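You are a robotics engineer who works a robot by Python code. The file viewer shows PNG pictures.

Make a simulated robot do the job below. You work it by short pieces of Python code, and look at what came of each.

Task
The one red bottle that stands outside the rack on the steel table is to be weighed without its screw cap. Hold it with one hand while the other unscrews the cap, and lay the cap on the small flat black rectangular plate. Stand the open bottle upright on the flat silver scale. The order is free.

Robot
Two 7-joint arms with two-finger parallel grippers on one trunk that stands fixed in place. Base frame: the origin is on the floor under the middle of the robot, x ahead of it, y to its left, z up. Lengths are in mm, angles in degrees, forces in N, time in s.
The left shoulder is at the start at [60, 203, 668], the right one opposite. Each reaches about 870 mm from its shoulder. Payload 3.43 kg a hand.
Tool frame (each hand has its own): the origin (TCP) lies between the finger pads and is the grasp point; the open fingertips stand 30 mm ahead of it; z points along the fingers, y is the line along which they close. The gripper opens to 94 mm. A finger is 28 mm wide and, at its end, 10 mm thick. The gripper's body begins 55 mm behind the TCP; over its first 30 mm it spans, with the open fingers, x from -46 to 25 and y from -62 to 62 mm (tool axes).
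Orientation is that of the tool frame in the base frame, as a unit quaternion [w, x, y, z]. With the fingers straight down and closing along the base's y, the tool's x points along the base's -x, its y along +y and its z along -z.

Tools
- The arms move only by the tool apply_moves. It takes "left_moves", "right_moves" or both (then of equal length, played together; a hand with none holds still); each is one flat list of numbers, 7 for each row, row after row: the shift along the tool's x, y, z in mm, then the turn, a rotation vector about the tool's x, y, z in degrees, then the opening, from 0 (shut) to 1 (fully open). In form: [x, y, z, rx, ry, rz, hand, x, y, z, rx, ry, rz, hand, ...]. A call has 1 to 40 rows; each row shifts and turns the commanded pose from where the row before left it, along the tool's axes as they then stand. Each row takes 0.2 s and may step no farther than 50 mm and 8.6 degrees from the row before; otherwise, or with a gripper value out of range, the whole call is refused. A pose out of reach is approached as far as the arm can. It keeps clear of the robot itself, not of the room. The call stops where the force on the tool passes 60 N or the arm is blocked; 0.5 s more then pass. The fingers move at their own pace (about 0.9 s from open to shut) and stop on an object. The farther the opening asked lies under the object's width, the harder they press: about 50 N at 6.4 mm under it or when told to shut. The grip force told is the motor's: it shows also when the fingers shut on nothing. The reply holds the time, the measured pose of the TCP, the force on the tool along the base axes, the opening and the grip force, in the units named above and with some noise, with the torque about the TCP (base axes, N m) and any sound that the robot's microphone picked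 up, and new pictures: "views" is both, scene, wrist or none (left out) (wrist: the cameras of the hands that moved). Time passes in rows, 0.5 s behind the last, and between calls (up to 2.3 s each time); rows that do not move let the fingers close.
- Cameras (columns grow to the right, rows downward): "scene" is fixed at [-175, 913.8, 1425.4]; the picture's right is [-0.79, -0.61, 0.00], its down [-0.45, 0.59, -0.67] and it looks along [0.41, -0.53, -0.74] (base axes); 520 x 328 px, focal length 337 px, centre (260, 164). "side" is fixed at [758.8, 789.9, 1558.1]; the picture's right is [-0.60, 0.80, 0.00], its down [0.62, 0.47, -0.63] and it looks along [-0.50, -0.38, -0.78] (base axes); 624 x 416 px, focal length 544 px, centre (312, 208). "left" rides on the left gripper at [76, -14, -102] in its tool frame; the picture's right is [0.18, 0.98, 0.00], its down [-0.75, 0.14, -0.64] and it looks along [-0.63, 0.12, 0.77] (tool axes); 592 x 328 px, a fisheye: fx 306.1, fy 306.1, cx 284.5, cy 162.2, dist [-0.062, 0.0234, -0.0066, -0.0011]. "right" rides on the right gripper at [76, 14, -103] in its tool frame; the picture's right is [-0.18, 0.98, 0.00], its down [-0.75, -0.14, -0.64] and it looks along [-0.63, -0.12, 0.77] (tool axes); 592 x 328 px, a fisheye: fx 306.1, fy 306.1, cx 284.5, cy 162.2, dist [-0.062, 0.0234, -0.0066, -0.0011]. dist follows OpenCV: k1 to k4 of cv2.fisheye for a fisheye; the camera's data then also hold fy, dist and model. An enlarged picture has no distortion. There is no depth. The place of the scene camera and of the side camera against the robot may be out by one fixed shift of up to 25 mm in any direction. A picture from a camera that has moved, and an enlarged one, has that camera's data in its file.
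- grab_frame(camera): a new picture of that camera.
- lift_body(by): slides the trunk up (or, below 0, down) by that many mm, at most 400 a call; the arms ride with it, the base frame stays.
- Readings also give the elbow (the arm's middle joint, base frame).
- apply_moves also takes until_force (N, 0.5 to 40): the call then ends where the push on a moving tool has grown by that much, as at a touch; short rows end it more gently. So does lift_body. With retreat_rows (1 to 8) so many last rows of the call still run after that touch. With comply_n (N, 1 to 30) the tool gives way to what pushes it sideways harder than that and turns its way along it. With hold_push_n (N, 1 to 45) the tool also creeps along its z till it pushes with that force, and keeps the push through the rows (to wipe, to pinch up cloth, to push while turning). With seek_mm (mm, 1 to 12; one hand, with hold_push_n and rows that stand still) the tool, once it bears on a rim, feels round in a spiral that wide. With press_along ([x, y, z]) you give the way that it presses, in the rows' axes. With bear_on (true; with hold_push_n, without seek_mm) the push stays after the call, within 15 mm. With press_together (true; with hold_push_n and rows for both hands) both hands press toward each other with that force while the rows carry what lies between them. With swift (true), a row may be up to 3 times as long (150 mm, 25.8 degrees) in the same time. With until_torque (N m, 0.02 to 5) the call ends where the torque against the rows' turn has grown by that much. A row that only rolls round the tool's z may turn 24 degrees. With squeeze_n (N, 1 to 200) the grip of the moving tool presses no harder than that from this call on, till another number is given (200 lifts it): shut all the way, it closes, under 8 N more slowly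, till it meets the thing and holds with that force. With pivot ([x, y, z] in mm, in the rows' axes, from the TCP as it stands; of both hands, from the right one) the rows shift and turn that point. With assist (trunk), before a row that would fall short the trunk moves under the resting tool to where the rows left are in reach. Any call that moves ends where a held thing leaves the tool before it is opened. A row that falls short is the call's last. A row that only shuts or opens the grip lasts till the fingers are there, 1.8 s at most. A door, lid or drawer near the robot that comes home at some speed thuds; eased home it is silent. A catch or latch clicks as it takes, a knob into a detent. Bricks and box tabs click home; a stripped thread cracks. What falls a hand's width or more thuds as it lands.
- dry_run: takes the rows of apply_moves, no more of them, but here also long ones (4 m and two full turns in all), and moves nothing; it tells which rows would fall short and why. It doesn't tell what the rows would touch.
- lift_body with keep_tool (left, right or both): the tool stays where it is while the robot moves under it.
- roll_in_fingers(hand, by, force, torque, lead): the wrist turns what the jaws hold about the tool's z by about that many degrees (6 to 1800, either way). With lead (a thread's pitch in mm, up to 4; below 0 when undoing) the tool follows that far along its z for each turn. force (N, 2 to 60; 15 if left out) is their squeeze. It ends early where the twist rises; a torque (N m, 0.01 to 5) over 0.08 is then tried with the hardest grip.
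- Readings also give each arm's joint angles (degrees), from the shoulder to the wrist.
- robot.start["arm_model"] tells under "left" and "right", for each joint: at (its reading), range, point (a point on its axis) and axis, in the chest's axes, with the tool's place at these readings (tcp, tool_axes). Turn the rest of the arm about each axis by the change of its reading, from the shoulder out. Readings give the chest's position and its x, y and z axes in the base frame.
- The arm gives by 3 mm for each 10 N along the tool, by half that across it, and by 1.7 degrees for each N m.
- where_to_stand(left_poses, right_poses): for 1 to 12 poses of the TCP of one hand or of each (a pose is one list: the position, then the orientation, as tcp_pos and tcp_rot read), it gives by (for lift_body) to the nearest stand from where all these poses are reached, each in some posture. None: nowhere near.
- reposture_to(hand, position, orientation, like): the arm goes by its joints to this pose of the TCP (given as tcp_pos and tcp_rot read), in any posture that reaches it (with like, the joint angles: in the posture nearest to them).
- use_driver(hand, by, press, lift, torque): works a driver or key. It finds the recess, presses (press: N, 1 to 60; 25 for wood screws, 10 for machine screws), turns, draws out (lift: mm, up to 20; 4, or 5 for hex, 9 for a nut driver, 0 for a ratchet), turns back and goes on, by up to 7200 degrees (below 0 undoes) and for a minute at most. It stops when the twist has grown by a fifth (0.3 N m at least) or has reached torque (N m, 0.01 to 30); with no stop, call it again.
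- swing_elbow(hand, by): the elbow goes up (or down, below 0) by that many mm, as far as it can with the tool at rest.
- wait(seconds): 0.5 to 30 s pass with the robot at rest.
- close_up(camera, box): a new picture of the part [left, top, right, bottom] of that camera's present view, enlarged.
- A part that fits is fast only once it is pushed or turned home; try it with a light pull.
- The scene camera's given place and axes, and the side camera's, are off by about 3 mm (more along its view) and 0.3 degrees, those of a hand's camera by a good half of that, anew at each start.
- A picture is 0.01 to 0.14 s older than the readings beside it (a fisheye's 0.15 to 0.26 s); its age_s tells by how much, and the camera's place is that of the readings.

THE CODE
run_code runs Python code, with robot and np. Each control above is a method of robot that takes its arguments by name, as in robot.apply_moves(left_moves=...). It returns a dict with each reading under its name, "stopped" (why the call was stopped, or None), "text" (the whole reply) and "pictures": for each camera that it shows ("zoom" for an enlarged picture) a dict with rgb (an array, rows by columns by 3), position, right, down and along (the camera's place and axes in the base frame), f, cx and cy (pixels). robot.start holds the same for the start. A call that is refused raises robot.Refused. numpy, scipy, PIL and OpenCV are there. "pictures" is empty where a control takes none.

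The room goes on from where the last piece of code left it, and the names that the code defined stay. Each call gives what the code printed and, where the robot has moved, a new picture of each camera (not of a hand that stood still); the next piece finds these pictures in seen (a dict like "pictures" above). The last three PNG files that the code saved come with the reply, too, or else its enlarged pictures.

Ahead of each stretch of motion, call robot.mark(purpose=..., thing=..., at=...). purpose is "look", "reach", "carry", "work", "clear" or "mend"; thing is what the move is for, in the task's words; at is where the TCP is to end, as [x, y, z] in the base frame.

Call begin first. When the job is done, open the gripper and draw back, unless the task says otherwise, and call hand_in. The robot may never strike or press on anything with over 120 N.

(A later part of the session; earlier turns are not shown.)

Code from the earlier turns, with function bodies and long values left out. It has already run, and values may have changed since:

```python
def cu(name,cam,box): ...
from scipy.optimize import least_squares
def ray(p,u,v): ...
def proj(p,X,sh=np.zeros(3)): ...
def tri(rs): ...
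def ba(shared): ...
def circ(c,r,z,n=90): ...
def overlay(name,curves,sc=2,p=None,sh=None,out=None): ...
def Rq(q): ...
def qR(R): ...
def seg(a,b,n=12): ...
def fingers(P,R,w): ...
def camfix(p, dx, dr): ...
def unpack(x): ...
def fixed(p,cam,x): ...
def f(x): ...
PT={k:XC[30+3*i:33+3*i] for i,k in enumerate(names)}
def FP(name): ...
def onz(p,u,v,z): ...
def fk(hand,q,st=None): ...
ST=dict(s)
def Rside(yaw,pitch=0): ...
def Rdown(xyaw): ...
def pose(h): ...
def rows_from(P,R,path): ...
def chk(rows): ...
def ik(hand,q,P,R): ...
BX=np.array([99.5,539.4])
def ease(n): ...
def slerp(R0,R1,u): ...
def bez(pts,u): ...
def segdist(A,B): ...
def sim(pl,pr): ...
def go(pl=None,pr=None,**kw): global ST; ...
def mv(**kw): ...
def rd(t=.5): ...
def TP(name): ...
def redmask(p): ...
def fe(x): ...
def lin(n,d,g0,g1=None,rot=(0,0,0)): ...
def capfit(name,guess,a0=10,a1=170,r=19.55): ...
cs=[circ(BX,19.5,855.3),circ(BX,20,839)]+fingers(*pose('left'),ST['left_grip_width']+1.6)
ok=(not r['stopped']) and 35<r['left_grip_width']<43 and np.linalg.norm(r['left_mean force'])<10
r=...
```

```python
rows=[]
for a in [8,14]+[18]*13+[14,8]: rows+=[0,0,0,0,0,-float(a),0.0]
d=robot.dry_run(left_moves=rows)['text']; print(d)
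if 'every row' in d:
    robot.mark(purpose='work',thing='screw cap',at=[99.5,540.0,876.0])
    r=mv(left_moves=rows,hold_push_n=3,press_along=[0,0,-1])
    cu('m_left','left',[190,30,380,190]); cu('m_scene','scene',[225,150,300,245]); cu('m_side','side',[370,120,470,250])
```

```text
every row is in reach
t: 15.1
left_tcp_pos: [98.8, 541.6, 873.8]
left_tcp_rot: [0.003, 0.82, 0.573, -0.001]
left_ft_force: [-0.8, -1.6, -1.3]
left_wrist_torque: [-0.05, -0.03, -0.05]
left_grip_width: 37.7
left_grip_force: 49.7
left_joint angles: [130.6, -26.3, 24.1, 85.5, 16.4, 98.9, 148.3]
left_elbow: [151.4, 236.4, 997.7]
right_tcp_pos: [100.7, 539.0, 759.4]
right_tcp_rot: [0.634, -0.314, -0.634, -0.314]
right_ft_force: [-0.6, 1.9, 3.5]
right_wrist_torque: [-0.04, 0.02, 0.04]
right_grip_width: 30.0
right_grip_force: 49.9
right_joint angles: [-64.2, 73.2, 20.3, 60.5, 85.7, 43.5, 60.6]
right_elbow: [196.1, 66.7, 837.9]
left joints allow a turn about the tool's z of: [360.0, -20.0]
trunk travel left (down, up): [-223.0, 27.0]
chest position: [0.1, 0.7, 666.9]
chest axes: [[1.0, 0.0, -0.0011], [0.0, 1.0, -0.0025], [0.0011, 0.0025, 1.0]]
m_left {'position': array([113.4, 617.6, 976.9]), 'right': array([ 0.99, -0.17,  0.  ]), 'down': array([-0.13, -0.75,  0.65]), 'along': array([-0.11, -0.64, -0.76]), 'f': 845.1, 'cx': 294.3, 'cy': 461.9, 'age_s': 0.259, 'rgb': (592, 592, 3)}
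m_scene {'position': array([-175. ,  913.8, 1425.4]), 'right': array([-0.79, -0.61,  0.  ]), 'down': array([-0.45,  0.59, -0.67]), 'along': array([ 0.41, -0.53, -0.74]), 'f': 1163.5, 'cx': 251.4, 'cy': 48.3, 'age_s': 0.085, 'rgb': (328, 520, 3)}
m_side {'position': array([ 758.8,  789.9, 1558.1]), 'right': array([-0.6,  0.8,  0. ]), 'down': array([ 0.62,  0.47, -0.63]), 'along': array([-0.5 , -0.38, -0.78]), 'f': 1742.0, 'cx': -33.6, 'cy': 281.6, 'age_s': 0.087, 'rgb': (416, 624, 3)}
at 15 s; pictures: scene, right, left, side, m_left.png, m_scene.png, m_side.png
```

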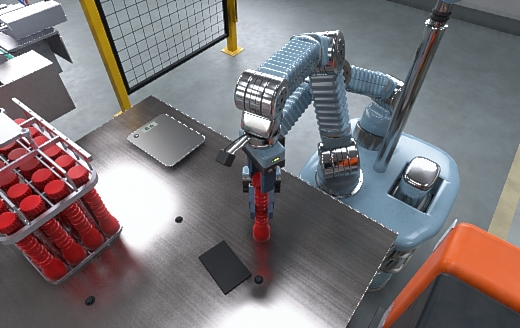

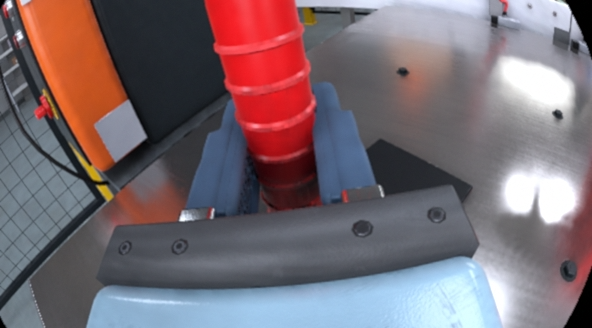

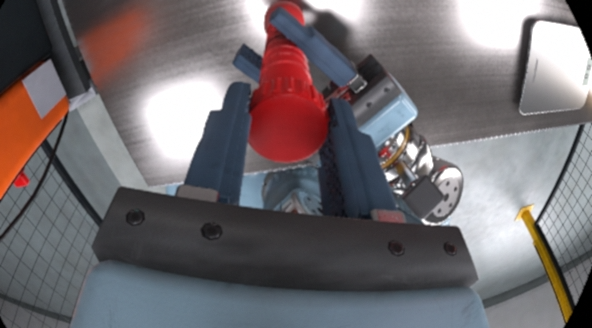

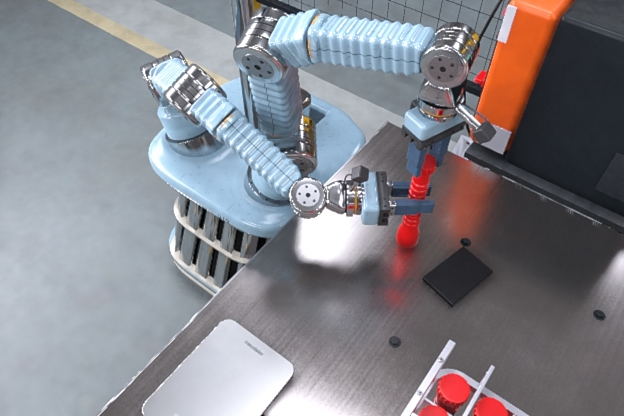

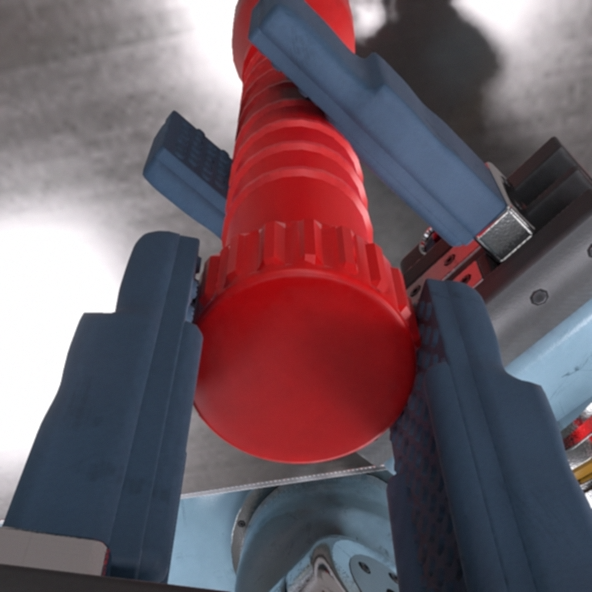

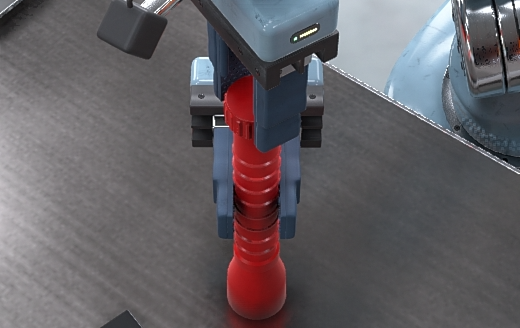

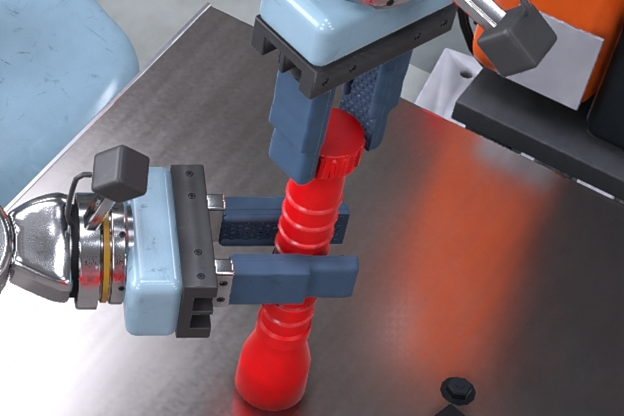

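```python
r=rd(0.6)
```

```text
t: 15.7
left_tcp_pos: [98.8, 541.5, 873.8]
left_tcp_rot: [0.002, 0.82, 0.572, 0.0]
left_ft_force: [0.2, -1.4, -0.4]
left_mean force: [-0.55, -1.02, -1.48]
left_wrist_torque: [-0.07, 0.01, -0.01]
left_grip_width: 37.7
left_grip_force: 50.5
left_joint angles: [130.6, -26.3, 24.0, 85.5, 16.4, 98.8, 148.2]
left_elbow: [151.4, 236.4, 997.7]
right_tcp_pos: [100.7, 538.9, 759.4]
right_tcp_rot: [0.634, -0.314, -0.633, -0.314]
right_ft_force: [0.1, 1.0, 3.2]
right_mean force: [-0.52, 1.81, 3.56]
right_wrist_torque: [-0.07, 0.03, 0.01]
right_grip_width: 30.0
right_grip_force: 50.2
right_joint angles: [-64.2, 73.2, 20.3, 60.6, 85.8, 43.4, 60.4]
right_elbow: [196.1, 66.7, 837.9]
trunk travel left (down, up): [-223.0, 27.0]
chest position: [-0.0, 0.6, 666.9]
chest axes: [[1.0, 0.0, -0.0011], [0.0, 1.0, -0.0024], [0.0011, 0.0024, 1.0]]
at 16 s; pictures: scene, right, side
```

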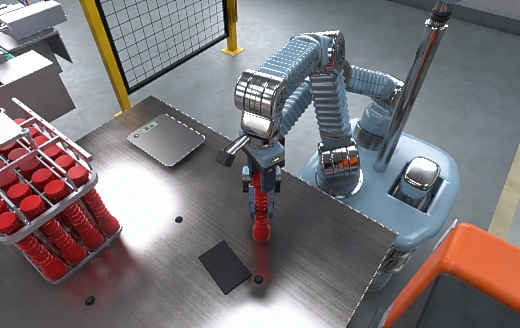

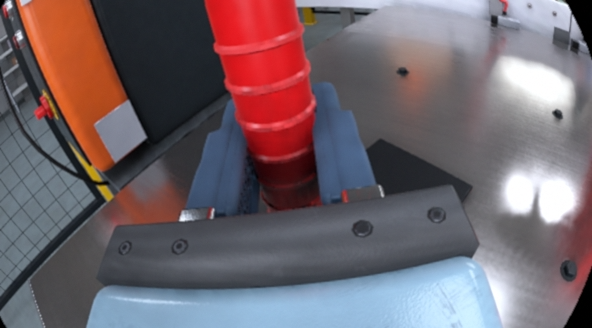

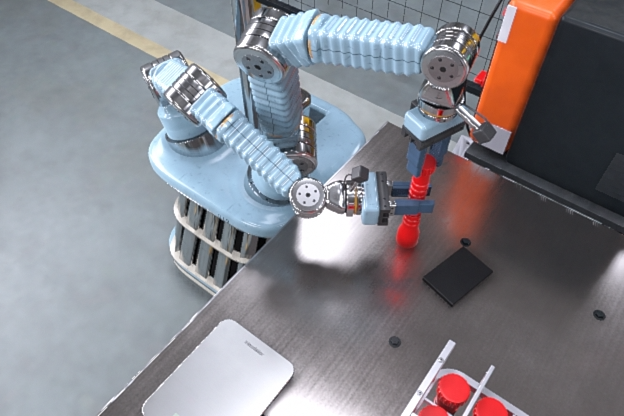

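```python
robot.mark(purpose='work',thing='screw cap',at=[99.0,541.0,886.0])
rows=[]
for dz in (1,1,1,1,1.5,2,2,2.5): rows+=[0,0,-float(dz),0,0,0,0.0]
r=mv(left_moves=rows,until_force=4)
cu('m_left','left',[190,30,380,190]); cu('m_side','side',[370,120,470,250])
```

```text
t: 17.1
left_tcp_pos: [100.0, 540.5, 875.4]
left_tcp_rot: [0.001, 0.82, 0.572, 0.001]
left_ft_force: [-0.1, -0.4, -1.3]
left_wrist_torque: [-0.01, -0.07, 0.01]
left_grip_width: 37.7
left_grip_force: 49.5
left_joint angles: [123.7, -25.0, 21.7, 85.2, 13.4, 98.1, 151.6]
left_elbow: [134.4, 230.3, 1004.2]
right_tcp_pos: [101.5, 539.7, 759.3]
right_tcp_rot: [0.634, -0.314, -0.633, -0.313]
right_ft_force: [0.8, 0.0, 0.7]
right_wrist_torque: [0.03, 0.06, 0.02]
right_grip_width: 30.0
right_grip_force: 50.1
right_joint angles: [-64.3, 73.2, 20.3, 60.3, 85.7, 43.5, 60.8]
right_elbow: [195.2, 67.5, 837.1]
left joints allow a turn about the tool's z of: [360.0, -20.0]
trunk travel left (down, up): [-223.0, 27.0]
chest position: [0.9, 2.3, 665.5]
chest axes: [[1.0, 0.0, -0.0011], [0.0, 1.0, -0.0025], [0.0011, 0.0025, 1.0]]
stopped in row 5 (left hand): the force on the tool changed by as much as was asked; the commanded pose now lies on the row's line, as far along as the tool got
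m_left {'position': array([114.5, 615.9, 977.8]), 'right': array([ 0.99, -0.17, -0.  ]), 'down': array([-0.13, -0.75,  0.64]), 'along': array([-0.11, -0.63, -0.77]), 'f': 845.1, 'cx': 294.3, 'cy': 461.9, 'age_s': 0.244, 'rgb': (592, 592, 3)}
m_side {'position': array([ 758.8,  789.9, 1558.1]), 'right': array([-0.6,  0.8,  0. ]), 'down': array([ 0.62,  0.47, -0.63]), 'along': array([-0.5 , -0.38, -0.78]), 'f': 1742.0, 'cx': -33.6, 'cy': 281.6, 'age_s': 0.105, 'rgb': (416, 624, 3)}
at 17 s; pictures: scene, right, side, m_left.png, m_side.png
```

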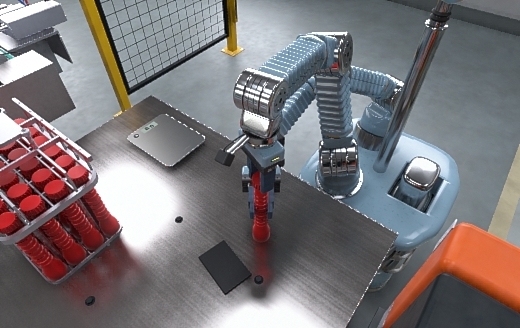

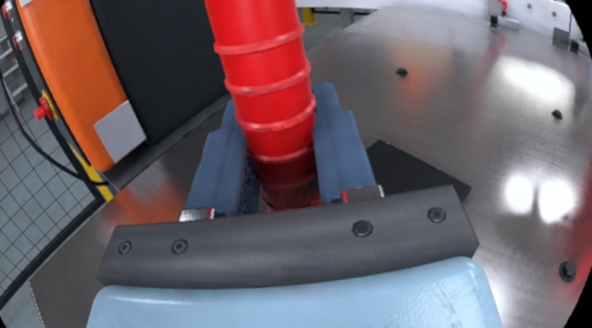

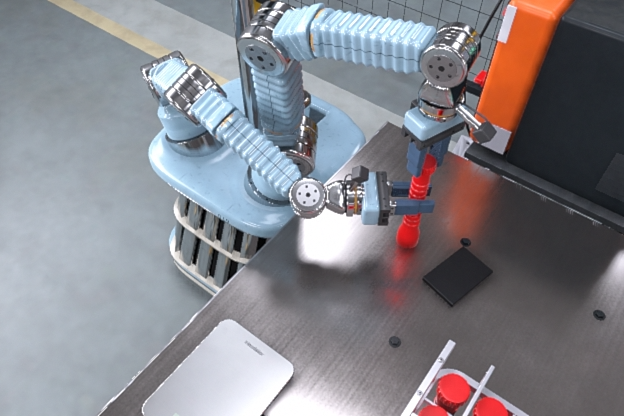

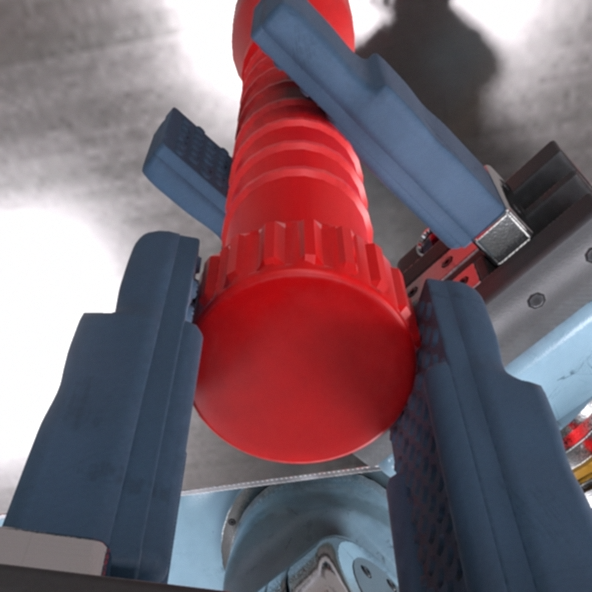

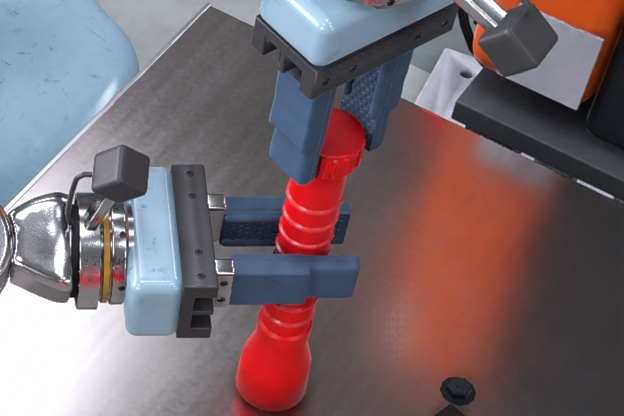

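```python
robot.mark(purpose='work',thing='screw cap',at=[100.0,540.5,875.0])
rows=[0,0,0,0,0,0,0.56]
for a in [10,20]+[24]*11+[22,12]: rows+=[0,0,0,0,0,float(a),0.56]
d=robot.dry_run(left_moves=rows)['text']; print(d)
if 'every row' in d:
    r=mv(left_moves=rows)
    cu('m_left','left',[190,30,380,190]); cu('m_side','side',[370,120,470,250])
    for r_ in (19.9,20.2): print(capfit('m_left',[0,0,16],35,145,r_))
```

```text
every row is in reach
t: 21.1
left_tcp_pos: [99.6, 541.4, 875.6]
left_tcp_rot: [0.0, 0.63, 0.777, 0.0]
left_ft_force: [0.4, 0.3, -0.6]
left_wrist_torque: [0.0, 0.04, 0.03]
left_grip_width: 52.7
left_grip_force: 0.1
left_joint angles: [28.5, -25.6, -22.5, 85.5, -22.6, 101.1, -136.2]
left_elbow: [-49.4, 271.4, 986.9]
right_tcp_pos: [101.2, 539.7, 759.4]
right_tcp_rot: [0.634, -0.315, -0.633, -0.315]
right_ft_force: [-0.4, -0.9, -0.1]
right_wrist_torque: [-0.01, 0.01, -0.01]
right_grip_width: 30.0
right_grip_force: 49.8
right_joint angles: [-64.2, 73.2, 20.3, 60.4, 85.7, 43.5, 60.6]
right_elbow: [195.8, 67.2, 838.4]
left joints allow a turn about the tool's z of: [50.0, -350.0]
trunk travel left (down, up): [-223.0, 27.0]
chest position: [0.8, 2.5, 667.3]
chest axes: [[1.0, 0.0, -0.0007], [0.0, 1.0, -0.0027], [0.0007, 0.0027, 1.0]]
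m_left {'position': array([ 70.2, 612.7, 977.8]), 'right': array([0.92, 0.38, 0.  ]), 'down': array([ 0.29, -0.71,  0.64]), 'along': array([ 0.25, -0.59, -0.77]), 'f': 845.1, 'cx': 294.3, 'cy': 461.9, 'age_s': 0.249, 'rgb': (592, 592, 3)}
m_side {'position': array([ 758.8,  789.9, 1558.1]), 'right': array([-0.6,  0.8,  0. ]), 'down': array([ 0.62,  0.47, -0.63]), 'along': array([-0.5 , -0.38, -0.78]), 'f': 1742.0, 'cx': -33.6, 'cy': 281.6, 'age_s': 0.11, 'rgb': (416, 624, 3)}
(array([ 1.31, -0.68, 13.56]), np.float64(0.04423027455885986))
(array([ 0.15, -0.45, 15.31]), np.float64(0.044736771505149875))
at 21 s; pictures: scene, right, left, side, m_left.png, m_side.png
```

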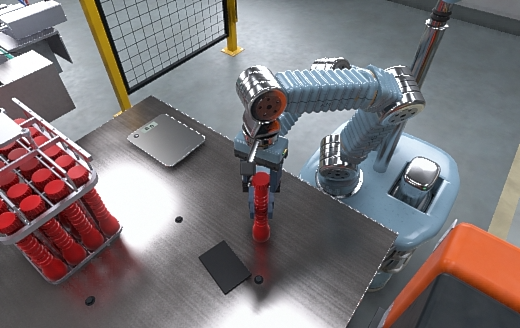

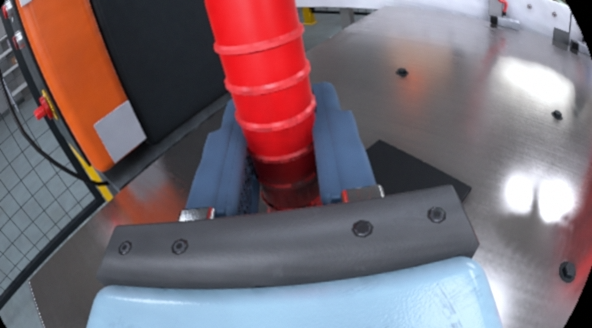

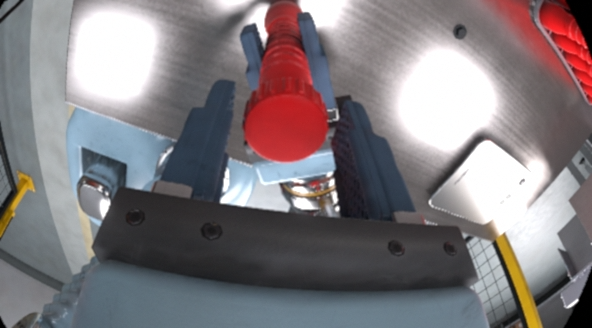

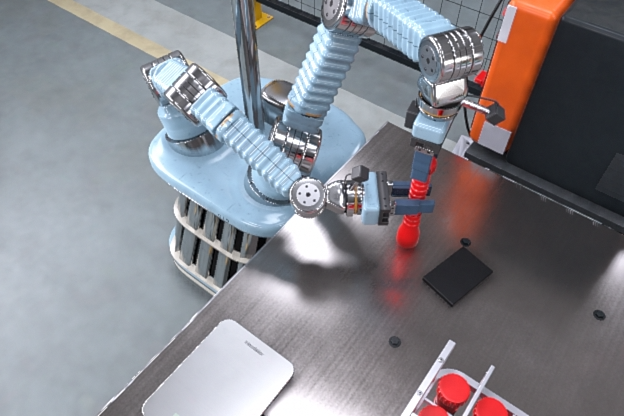

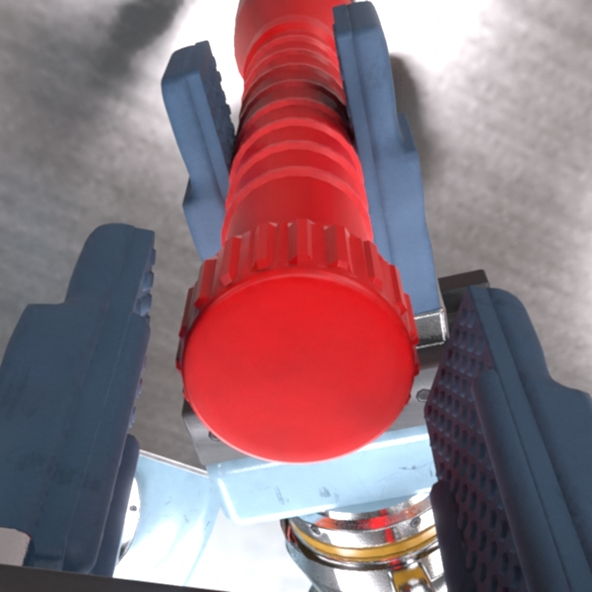

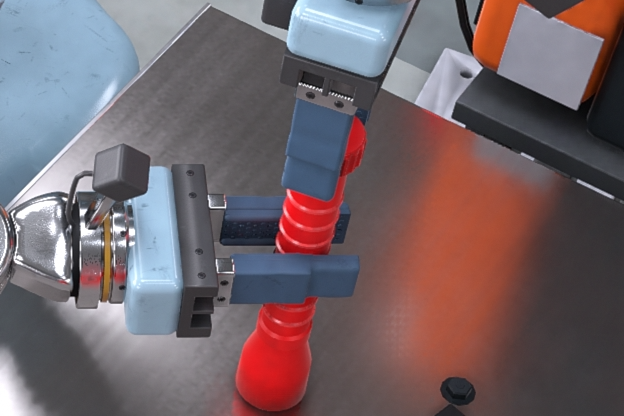

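```python
robot.mark(purpose='work',thing='screw cap',at=[99.6,541.0,890.0])
r=mv(left_moves=[0,0,0,0,0,0,0.0])
z0=r['left_tcp_pos'][2]
for k in range(2):
    rows=[]
    for a in [10]+[18]*8+[10]: rows+=[0,0,0,0,0,-float(a),0.0]
    r=mv(left_moves=rows,hold_push_n=4,press_along=[0,0,-1])
    print('rise',r['left_tcp_pos'][2]-z0)
    if r['stopped'] or r['left_tcp_pos'][2]-z0>5: break
cu('m_left','left',[190,30,380,190]); cu('m_scene','scene',[225,150,300,245]); cu('m_side','side',[370,110,470,250]);
```

```text
t: 22.2
left_tcp_pos: [99.9, 541.4, 875.5]
left_tcp_rot: [0.001, 0.631, 0.776, -0.002]
left_ft_force: [0.4, -0.2, 0.1]
left_mean force: [0.02, 0.03, 0.23]
left_wrist_torque: [-0.02, 0.01, 0.0]
left_grip_width: 37.8
left_grip_force: 50.2
left_joint angles: [28.4, -25.5, -22.6, 85.4, -22.5, 101.2, -136.3]
left_elbow: [-49.4, 271.4, 986.9]
right_tcp_pos: [101.2, 539.7, 759.1]
right_tcp_rot: [-0.633, 0.314, 0.634, 0.314]
right_ft_force: [0.4, 0.8, -1.5]
right_mean force: [-0.38, 0.03, -0.48]
right_wrist_torque: [-0.01, -0.04, 0.01]
right_grip_width: 30.0
right_grip_force: 50.2
right_joint angles: [-64.3, 73.2, 20.2, 60.4, 85.6, 43.4, 60.7]
right_elbow: [195.8, 67.2, 838.4]
left joints allow a turn about the tool's z of: [50.0, -350.0]
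trunk travel left (down, up): [-223.0, 27.0]
chest position: [0.8, 2.5, 667.3]
chest axes: [[1.0, 0.0, -0.0007], [0.0, 1.0, -0.0027], [0.0007, 0.0027, 1.0]]
t: 24.8
left_tcp_pos: [100.5, 539.9, 883.8]
left_tcp_rot: [-0.001, -0.682, 0.732, 0.002]
left_ft_force: [-0.1, 0.4, -0.5]
left_wrist_torque: [0.01, -0.02, -0.03]
left_grip_width: 37.8
left_grip_force: 49.2
left_joint angles: [68.5, -21.3, -4.1, 83.3, -7.6, 98.4, 11.0]
left_elbow: [27.0, 239.0, 1008.3]
right_tcp_pos: [101.3, 539.6, 759.4]
right_tcp_rot: [-0.633, 0.314, 0.634, 0.314]
right_ft_force: [0.3, 0.0, -0.4]
right_wrist_torque: [-0.03, 0.03, -0.02]
right_grip_width: 30.0
right_grip_force: 49.9
right_joint angles: [-64.3, 73.2, 20.2, 60.3, 85.7, 43.5, 60.6]
right_elbow: [195.8, 67.2, 838.4]
left joints allow a turn about the tool's z of: [220.0, -180.0]
trunk travel left (down, up): [-223.0, 27.0]
chest position: [0.9, 2.4, 667.3]
chest axes: [[1.0, 0.0, -0.0009], [0.0, 1.0, -0.0025], [0.0009, 0.0025, 1.0]]
rise 8.299999999999955
m_left {'position': array([109.8, 462.7, 987.4]), 'right': array([-0.99, -0.11,  0.  ]), 'down': array([-0.09,  0.76,  0.64]), 'along': array([-0.08,  0.64, -0.77]), 'f': 845.1, 'cx': 294.3, 'cy': 461.9, 'age_s': 0.256, 'rgb': (592, 592, 3)}
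m_scene {'position': array([-175. ,  913.8, 1425.4]), 'right': array([-0.79, -0.61,  0.  ]), 'down': array([-0.45,  0.59, -0.67]), 'along': array([ 0.41, -0.53, -0.74]), 'f': 1163.5, 'cx': 251.4, 'cy': 48.3, 'age_s': 0.081, 'rgb': (328, 520, 3)}
m_side {'position': array([ 758.8,  789.9, 1558.1]), 'right': array([-0.6,  0.8,  0. ]), 'down': array([ 0.62,  0.47, -0.63]), 'along': array([-0.5 , -0.38, -0.78]), 'f': 1617.6, 'cx': -8.9, 'cy': 291.2, 'age_s': 0.083, 'rgb': (416, 624, 3)}
at 25 s; pictures: scene, left, side, m_left.png, m_scene.png, m_side.png
```

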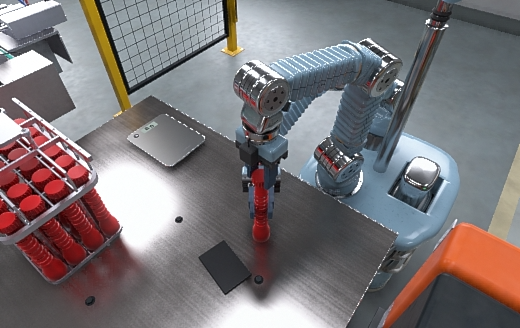

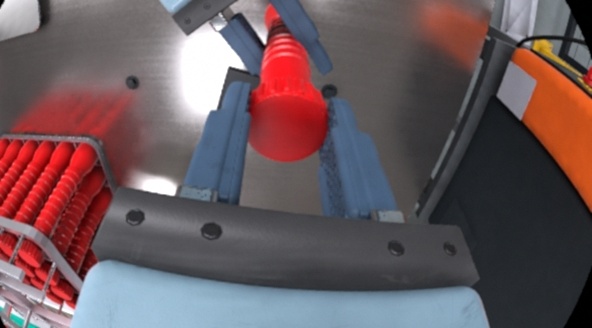

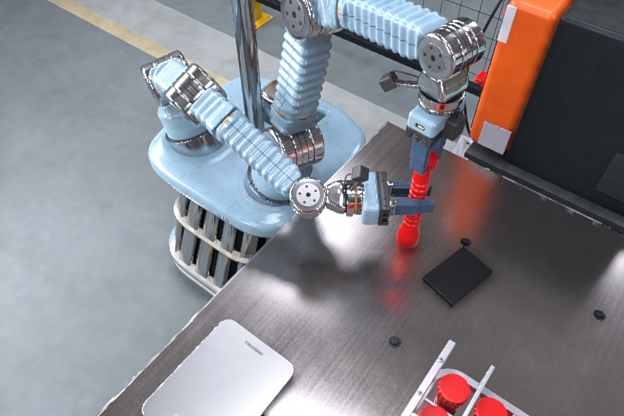

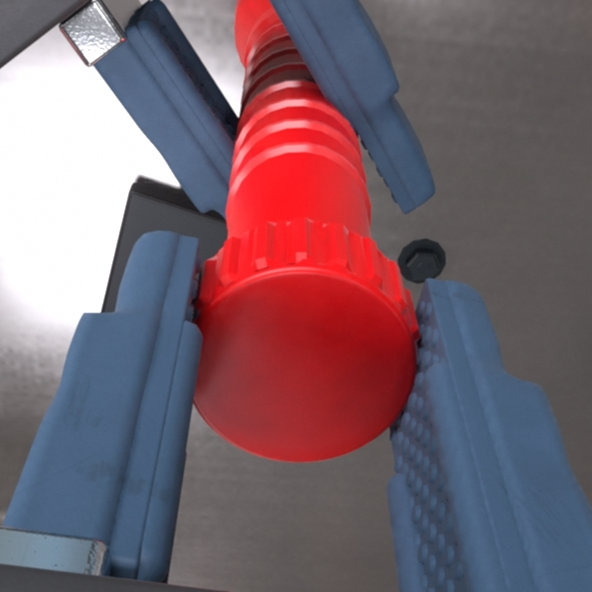

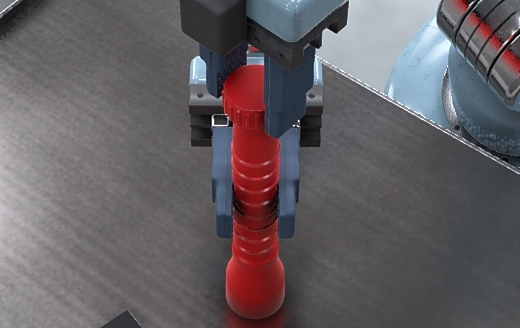

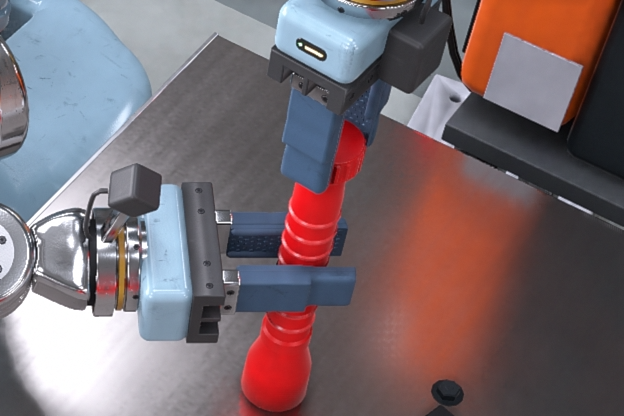

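```python
def boxpts(lo,hi,n=5):
    g=np.meshgrid(*[np.linspace(a,b,n) for a,b in zip(lo,hi)]); return np.stack([a.ravel() for a in g],1)
def handpts(h,w):
    cy=-14 if h=='left' else 14
    return np.concatenate([boxpts([-14,-w/2-15,-55],[14,w/2+15,32],7),boxpts([-46,-62,-110],[25,62,-55],7),boxpts([52,cy-25,-135],[105,cy+25,-82]),boxpts([-45,-45,-250],[45,45,-110],6)])
PL0,RL0=pose('left'); P0,R0=pose('right')
bott=np.concatenate([R0.inv().apply(circ((100,540),r_,z,12)-P0) for r_,z in [(23,623),(23,655),(16,700),(16,750),(16,800),(16,825),(16,854)]])
PLATE=np.mean([PT[k] for k in 'ABCD'],0); print(PLATE)
def along(ctrl,U):
    t=np.linspace(0,1,400); c=np.array([bez(ctrl,u) for u in t]); L=np.r_[0,np.cumsum(np.linalg.norm(np.diff(c,axis=0),axis=1))]
    return [np.array([np.interp(u*L[-1],L,c[:,i]) for i in range(3)]) for u in U]
LE=np.array([PLATE[0],PLATE[1],630.5+32+10]); RE=np.array([558.,450.,759.4+16+11])
RLE=Rdown(274)
up=PL0+[0,0,14]
lp=[PL0+[0,0,4],up]
v=np.array([14,18,22,24,24,24,24,24,24,24,24,24,24,22,20,17,14,10,7,4,2.]); 
lp+=along([up,up+[0,0,30],[LE[0],LE[1]+10,960],[LE[0],LE[1],900],LE],np.cumsum(v)/v.sum())
N=len(lp); k0=4
pl=[(p,slerp(RL0,RLE,(i+1)/N),0.) for i,p in enumerate(lp)]
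Ur=ease(N-k0)
rp=along([P0,P0+[0,0,70],[330,490,830],RE+[0,0,50],RE],Ur)
pr=[(P0,R0,0.)]*k0+[(p,slerp(R0,Rside(58),np.clip((p[0]-P0[0])/(RE[0]-P0[0]),0,1)),0.) for p in rp]
from scipy.spatial import cKDTree
for a,b in zip(pl,pr):
    A=a[1].apply(handpts('left',38))+a[0]; B=b[1].apply(handpts('right',30))+b[0]; Bo=b[1].apply(bott)+b[0]
    T=cKDTree(A); print(a[0].round(),b[0].round(),'hand-hand',T.query(B)[0].min().round(),'hand-bottle',T.query(Bo)[0].min().round(),'foot z',Bo[:,2].min().round())
sim(pl,pr)
rl,rr=rows_from(PL0,RL0,pl),rows_from(P0,R0,pr); print(chk(rl),chk(rr))
print(robot.dry_run(left_moves=rl+[0,0,15,0,0,0,0],right_moves=rr+[-15,0,0,0,0,0,0])['text'])
```

```text
[117.18 664.59 630.46]
[100. 540. 888.] [101. 540. 759.] hand-hand 50.0 hand-bottle 2.0 foot z 623.0
[100. 540. 898.] [101. 540. 759.] hand-hand 50.0 hand-bottle 12.0 foot z 623.0
[101. 546. 909.] [101. 540. 759.] hand-hand 56.0 hand-bottle 23.0 foot z 623.0
[103. 559. 917.] [101. 540. 759.] hand-hand 68.0 hand-bottle 31.0 foot z 623.0
[105. 578. 924.] [102. 539. 765.] hand-hand 81.0 hand-bottle 33.0 foot z 629.0
[108. 600. 925.] [110. 538. 780.] hand-hand 100.0 hand-bottle 37.0 foot z 643.0
[111. 621. 920.] [130. 533. 794.] hand-hand 86.0 hand-bottle 56.0 foot z 657.0
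[113. 638. 907.] [158. 528. 804.] hand-hand 81.0 hand-bottle 80.0 foot z 667.0
[115. 649. 889.] [188. 522. 811.] hand-hand 93.0 hand-bottle 70.0 foot z 674.0
[116. 656. 868.] [218. 515. 816.] hand-hand 110.0 hand-bottle 68.0 foot z 679.0
[116. 660. 847.] [248. 509. 819.] hand-hand 113.0 hand-bottle 88.0 foot z 683.0
[117. 662. 825.] [279. 503. 822.] hand-hand 116.0 hand-bottle 117.0 foot z 685.0
[117. 663. 803.] [309. 497. 824.] hand-hand 133.0 hand-bottle 147.0 foot z 687.0
[117. 664. 781.] [340. 491. 825.] hand-hand 158.0 hand-bottle 178.0 foot z 688.0
[117. 665. 760.] [370. 485. 825.] hand-hand 189.0 hand-bottle 208.0 foot z 689.0
[117. 665. 740.] [401. 479. 825.] hand-hand 215.0 hand-bottle 239.0 foot z 688.0
[117. 665. 722.] [432. 473. 823.] hand-hand 237.0 hand-bottle 270.0 foot z 687.0
[117. 665. 706.] [462. 468. 821.] hand-hand 260.0 hand-bottle 300.0 foot z 685.0
[117. 665. 693.] [493. 462. 818.] hand-hand 284.0 hand-bottle 329.0 foot z 681.0
[117. 665. 684.] [522. 457. 812.] hand-hand 307.0 hand-bottle 357.0 foot z 676.0
[117. 665. 678.] [545. 452. 803.] hand-hand 324.0 hand-bottle 380.0 foot z 667.0
[117. 665. 674.] [557. 450. 792.] hand-hand 332.0 hand-bottle 392.0 foot z 656.0
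[117. 665. 672.] [558. 450. 786.] hand-hand 332.0 hand-bottle 394.0 foot z 650.0
R [101. 540. 759.] elb [196.  68. 836.] wr [225. 376. 760.] [-64.  73.  20.  60.  86.  44.  61.] 0.000 | L [100. 540. 888.] [99. 11.] 0.000 d 128
R [101. 540. 759.] elb [196.  68. 836.] wr [225. 376. 760.] [-64.  73.  20.  60.  86.  44.  61.] 0.000 | L [100. 540. 898.] [101.  12.] 0.000 d 138
R [101. 540. 759.] elb [196.  68. 836.] wr [225. 376. 760.] [-64.  73.  20.  60.  86.  44.  61.] 0.000 | L [101. 546. 909.] [103.  12.] 0.000 d 149
R [101. 540. 759.] elb [196.  68. 836.] wr [225. 376. 760.] [-64.  73.  20.  60.  86.  44.  61.] 0.000 | L [103. 559. 917.] [105.  11.] 0.000 d 159
R [102. 539. 765.] elb [195.  67. 839.] wr [226. 376. 765.] [-64.  73.  20.  60.  85.  43.  62.] 0.000 | L [105. 578. 924.] [107.  11.] 0.000 d 163
R [110. 538. 780.] elb [196.  62. 846.] wr [230. 372. 780.] [-64.  71.  20.  60.  85.  43.  63.] 0.000 | L [108. 600. 925.] [109.  10.] 0.000 d 159
R [130. 533. 794.] elb [201.  51. 857.] wr [241. 361. 794.] [-63.  69.  19.  62.  86.  41.  63.] 0.000 | L [111. 621. 920.] [109.   9.] 0.000 d 155
R [158. 528. 804.] elb [209.  39. 867.] wr [256. 348. 804.] [-61.  67.  19.  64.  88.  38.  61.] 0.000 | L [113. 638. 907.] [108.   9.] 0.000 d 158
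R [188. 522. 811.] elb [217.  27. 875.] wr [272. 334. 811.] [-59.  65.  19.  66.  91.  35.  59.] 0.000 | L [115. 649. 889.] [105.   9.] 0.000 d 166
R [218. 515. 816.] elb [225.  16. 880.] wr [287. 322. 816.] [-57.  63.  19.  68.  94.  33.  56.] 0.000 | L [116. 656. 868.] [101.   9.] 0.000 d 181
R [248. 509. 819.] elb [232.   7. 884.] wr [301. 311. 819.] [-55.  62.  19.  69.  97.  30.  53.] 0.000 | L [116. 660. 847.] [96. 10.] 0.000 d 202
R [279. 503. 822.] elb [238.  -1. 886.] wr [316. 301. 822.] [-54.  61.  19.  69. 101.  28.  49.] 0.000 | L [117. 662. 825.] [92. 10.] 0.000 d 227
R [309. 497. 824.] elb [244.  -7. 887.] wr [330. 293. 824.] [-52.  60.  19.  70. 105.  25.  46.] 0.000 | L [117. 663. 803.] [88. 10.] 0.000 d 254
R [340. 491. 825.] elb [248. -12. 887.] wr [344. 286. 825.] [-51.  60.  18.  69. 110.  23.  41.] 0.000 | L [117. 664. 781.] [84. 11.] 0.000 d 270
R [370. 485. 825.] elb [252. -14. 887.] wr [358. 280. 825.] [-51.  60.  16.  68. 116.  22.  37.] 0.000 | L [117. 665. 760.] [81. 11.] 0.000 d 282
R [401. 479. 825.] elb [253. -14. 885.] wr [372. 276. 825.] [-51.  60.  14.  67. 122.  20.  33.] 0.000 | L [117. 665. 740.] [77. 12.] 0.000 d 292
R [432. 473. 823.] elb [254. -11. 882.] wr [386. 273. 824.] [-51.  61.  11.  65. 128.  19.  29.] 0.000 | L [117. 665. 722.] [74. 12.] 0.000 d 301
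R [462. 468. 821.] elb [254.  -6. 877.] wr [401. 272. 821.] [-52.  62.   7.  62. 134.  18.  26.] 0.000 | L [117. 665. 706.] [71. 12.] 0.000 d 307
R [493. 462. 818.] elb [254.   2. 870.] wr [416. 272. 818.] [-53.  64.   3.  59. 141.  17.  24.] 0.000 | L [117. 665. 693.] [69. 12.] 0.000 d 311
R [522. 457. 812.] elb [254.  11. 859.] wr [430. 273. 812.] [-54.  66.  -2.  55. 147.  16.  22.] 0.000 | L [117. 665. 684.] [68. 13.] 0.000 d 309
R [545. 452. 803.] elb [255.  20. 848.] wr [442. 275. 803.] [-55.  68.  -6.  52. 152.  15.  20.] 0.000 | L [117. 665. 678.] [67. 13.] 0.000 d 303
R [557. 450. 792.] elb [256.  26. 839.] wr [449. 276. 792.] [-55.  70.  -9.  51. 156.  16.  19.] 0.000 | L [117. 665. 674.] [66. 13.] 0.000 d 298
R [558. 450. 786.] elb [256.  28. 837.] wr [449. 276. 786.] [-55.  71. -10.  51. 157.  17.  19.] 0.000 | L [117. 665. 672.] [66. 14.] 0.000 d 296
(23, np.float64(21.8), np.float64(0.4)) (23, np.float64(31.2), np.float64(4.6))
every row is in reach
at 25 s; pictures: scene, side
```

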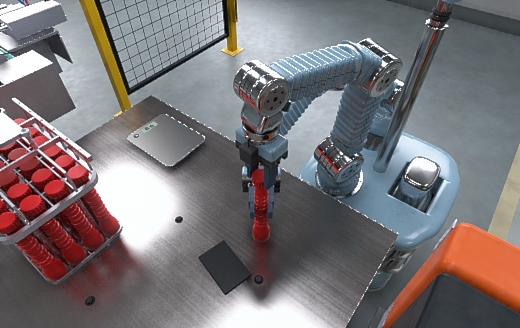

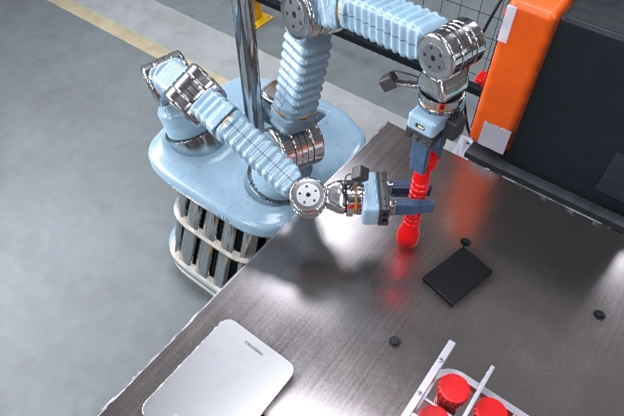

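```python
RE=np.array([554.,448.,759.4+16+11])
rp=along([P0,P0+[0,0,70],[330,490,830],RE+[0,0,50],RE],Ur)
pr=[(P0,R0,0.)]*k0+[(p,slerp(R0,Rside(68),np.clip((p[0]-P0[0])/(RE[0]-P0[0]),0,1)),0.) for p in rp]
rl,rr=rows_from(PL0,RL0,pl),rows_from(P0,R0,pr)
d=robot.dry_run(left_moves=rl+[0,0,15,0,0,0,0]+[0,0,-120,0,0,0,1],right_moves=rr+[-15,0,0,0,0,0,0]+[0,0,-120,0,0,0,1])['text']; print(d)
if 'every row' in d:
    robot.mark(purpose='carry',thing='open red bottle to the scale, and screw cap to the black plate',at=[554.,448.,775.5])
    r=go(pl,pr)
    cu('n_left','left',[150,0,420,220]); cu('n_scene','scene',[110,40,230,175]); cu('n_side','side',[110,250,310,416])
```

```text
every row is in reach
t: 30.4
left_tcp_pos: [119.3, 665.7, 674.8]
left_tcp_rot: [-0.001, 0.73, -0.684, 0.003]
left_ft_force: [-0.9, 0.9, 0.6]
left_wrist_torque: [0.04, 0.01, 0.0]
left_grip_width: 37.8
left_grip_force: 50.6
left_joint angles: [69.0, 2.0, -12.4, 91.6, -2.5, 66.6, 13.0]
left_elbow: [70.1, 364.4, 970.2]
right_tcp_pos: [549.8, 446.2, 804.3]
right_tcp_rot: [-0.413, 0.585, 0.384, 0.583]
right_ft_force: [-6.6, -2.4, 31.8]
right_wrist_torque: [0.47, 1.22, 0.16]
right_grip_width: 30.4
right_grip_force: 49.9
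right_joint angles: [-44.3, 70.2, 11.6, 48.6, 114.7, 16.2, 42.3]
right_elbow: [293.6, -8.2, 828.1]
left joints allow a turn about the tool's z of: [180.0, -160.0]
right joints allow a turn about the tool's z of: [210.0, -270.0]
trunk travel left (down, up): [-223.0, 27.0]
chest position: [-0.7, 0.1, 667.7]
chest axes: [[1.0, 0.0, 0.0009], [0.0, 1.0, -0.0006], [-0.0009, 0.0006, 1.0]]
n_left {'position': array([137.7, 590.5, 776.9]), 'right': array([-0.97, -0.25, -0.  ]), 'down': array([-0.19,  0.74,  0.64]), 'along': array([-0.16,  0.62, -0.77]), 'f': 540.6, 'cx': 294.5, 'cy': 417.4, 'age_s': 0.256, 'rgb': (592, 592, 3)}
n_scene {'position': array([-175. ,  913.8, 1425.4]), 'right': array([-0.79, -0.61,  0.  ]), 'down': array([-0.45,  0.59, -0.67]), 'along': array([ 0.41, -0.53, -0.74]), 'f': 818.7, 'cx': 478.7, 'cy': 301.3, 'age_s': 0.116, 'rgb': (328, 520, 3)}
n_side {'position': array([ 758.8,  789.9, 1558.1]), 'right': array([-0.6,  0.8,  0. ]), 'down': array([ 0.62,  0.47, -0.63]), 'along': array([-0.5 , -0.38, -0.78]), 'f': 1364.2, 'cx': 567.6, 'cy': -105.3, 'age_s': 0.117, 'rgb': (416, 624, 3)}
at 30 s; pictures: scene, right, left, side, n_left.png, n_scene.png, n_side.png
```

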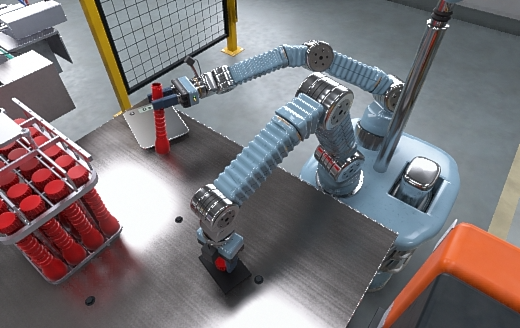

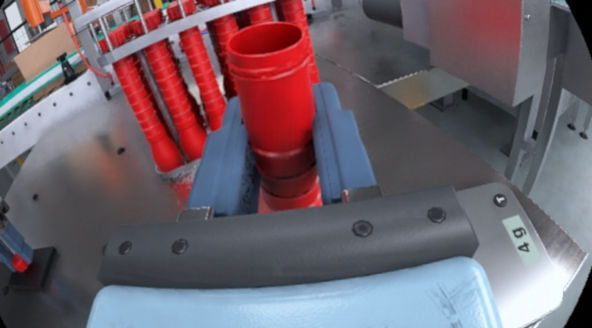

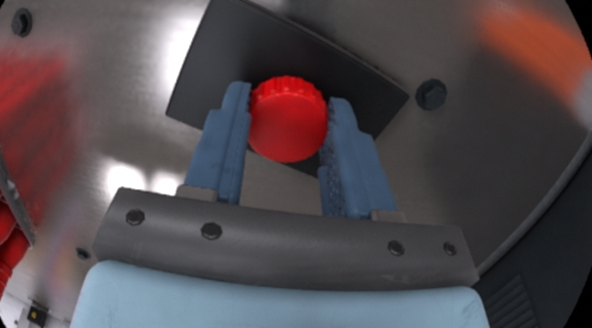

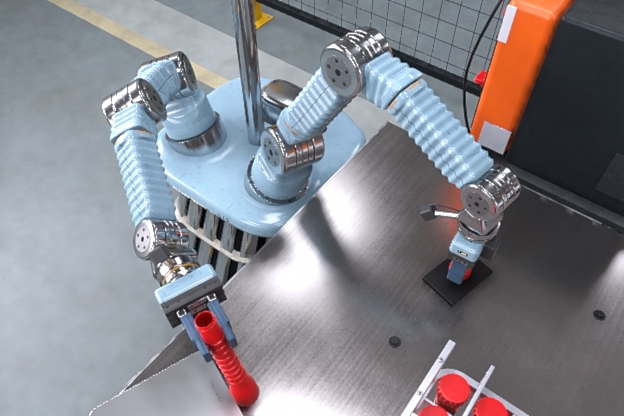

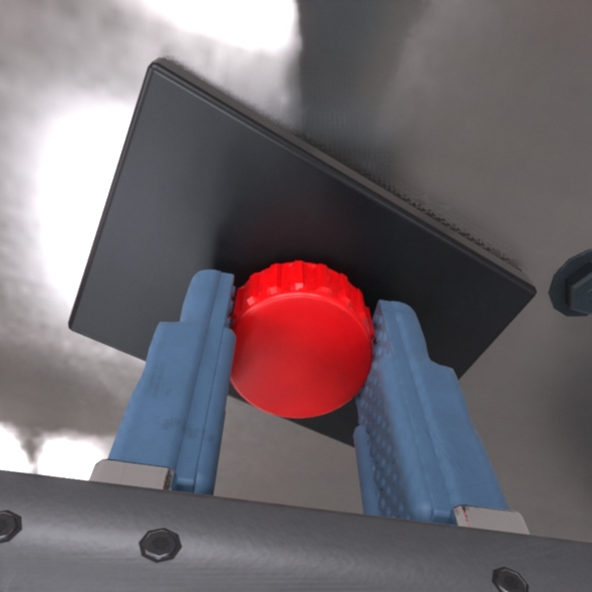

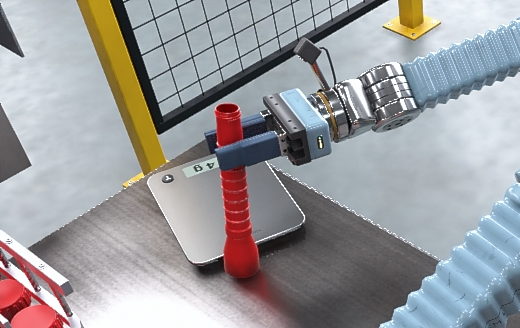

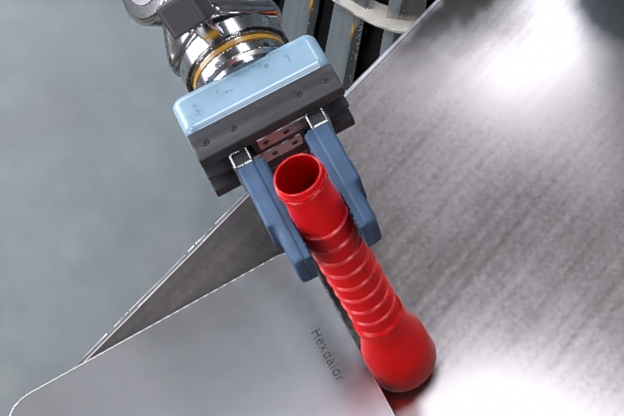

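```python
print(r['stopped'])
cu('q_scene','scene',[112,75,205,165]); cu('q_side','side',[165,290,285,416]); cu('q_right','right',[170,0,400,220])
for n in ['q_scene','q_side','q_right']: overlay(n,[],sh=np.zeros(3),sc=3 if n=='q_scene' else 2)
```

```text
None
q_scene {'position': array([-175. ,  913.8, 1425.4]), 'right': array([-0.79, -0.61,  0.  ]), 'down': array([-0.45,  0.59, -0.67]), 'along': array([ 0.41, -0.53, -0.74]), 'f': 1228.1, 'cx': 629.9, 'cy': 324.4, 'age_s': 0.116, 'rgb': (328, 520, 3)}
q_side {'position': array([ 758.8,  789.9, 1558.1]), 'right': array([-0.6,  0.8,  0. ]), 'down': array([ 0.62,  0.47, -0.63]), 'along': array([-0.5 , -0.38, -0.78]), 'f': 1797.3, 'cx': 599.2, 'cy': -270.7, 'age_s': 0.117, 'rgb': (416, 624, 3)}
q_right {'position': array([527.6, 343.2, 877.3]), 'right': array([ 0.91, -0.35, -0.22]), 'down': array([-0.38, -0.52, -0.76]), 'along': array([ 0.15,  0.78, -0.61]), 'f': 652.7, 'cx': 294.3, 'cy': 438.4, 'age_s': 0.19, 'rgb': (592, 592, 3)}
at 30 s; pictures: o_q_scene.png, o_q_side.png, o_q_right.png
```

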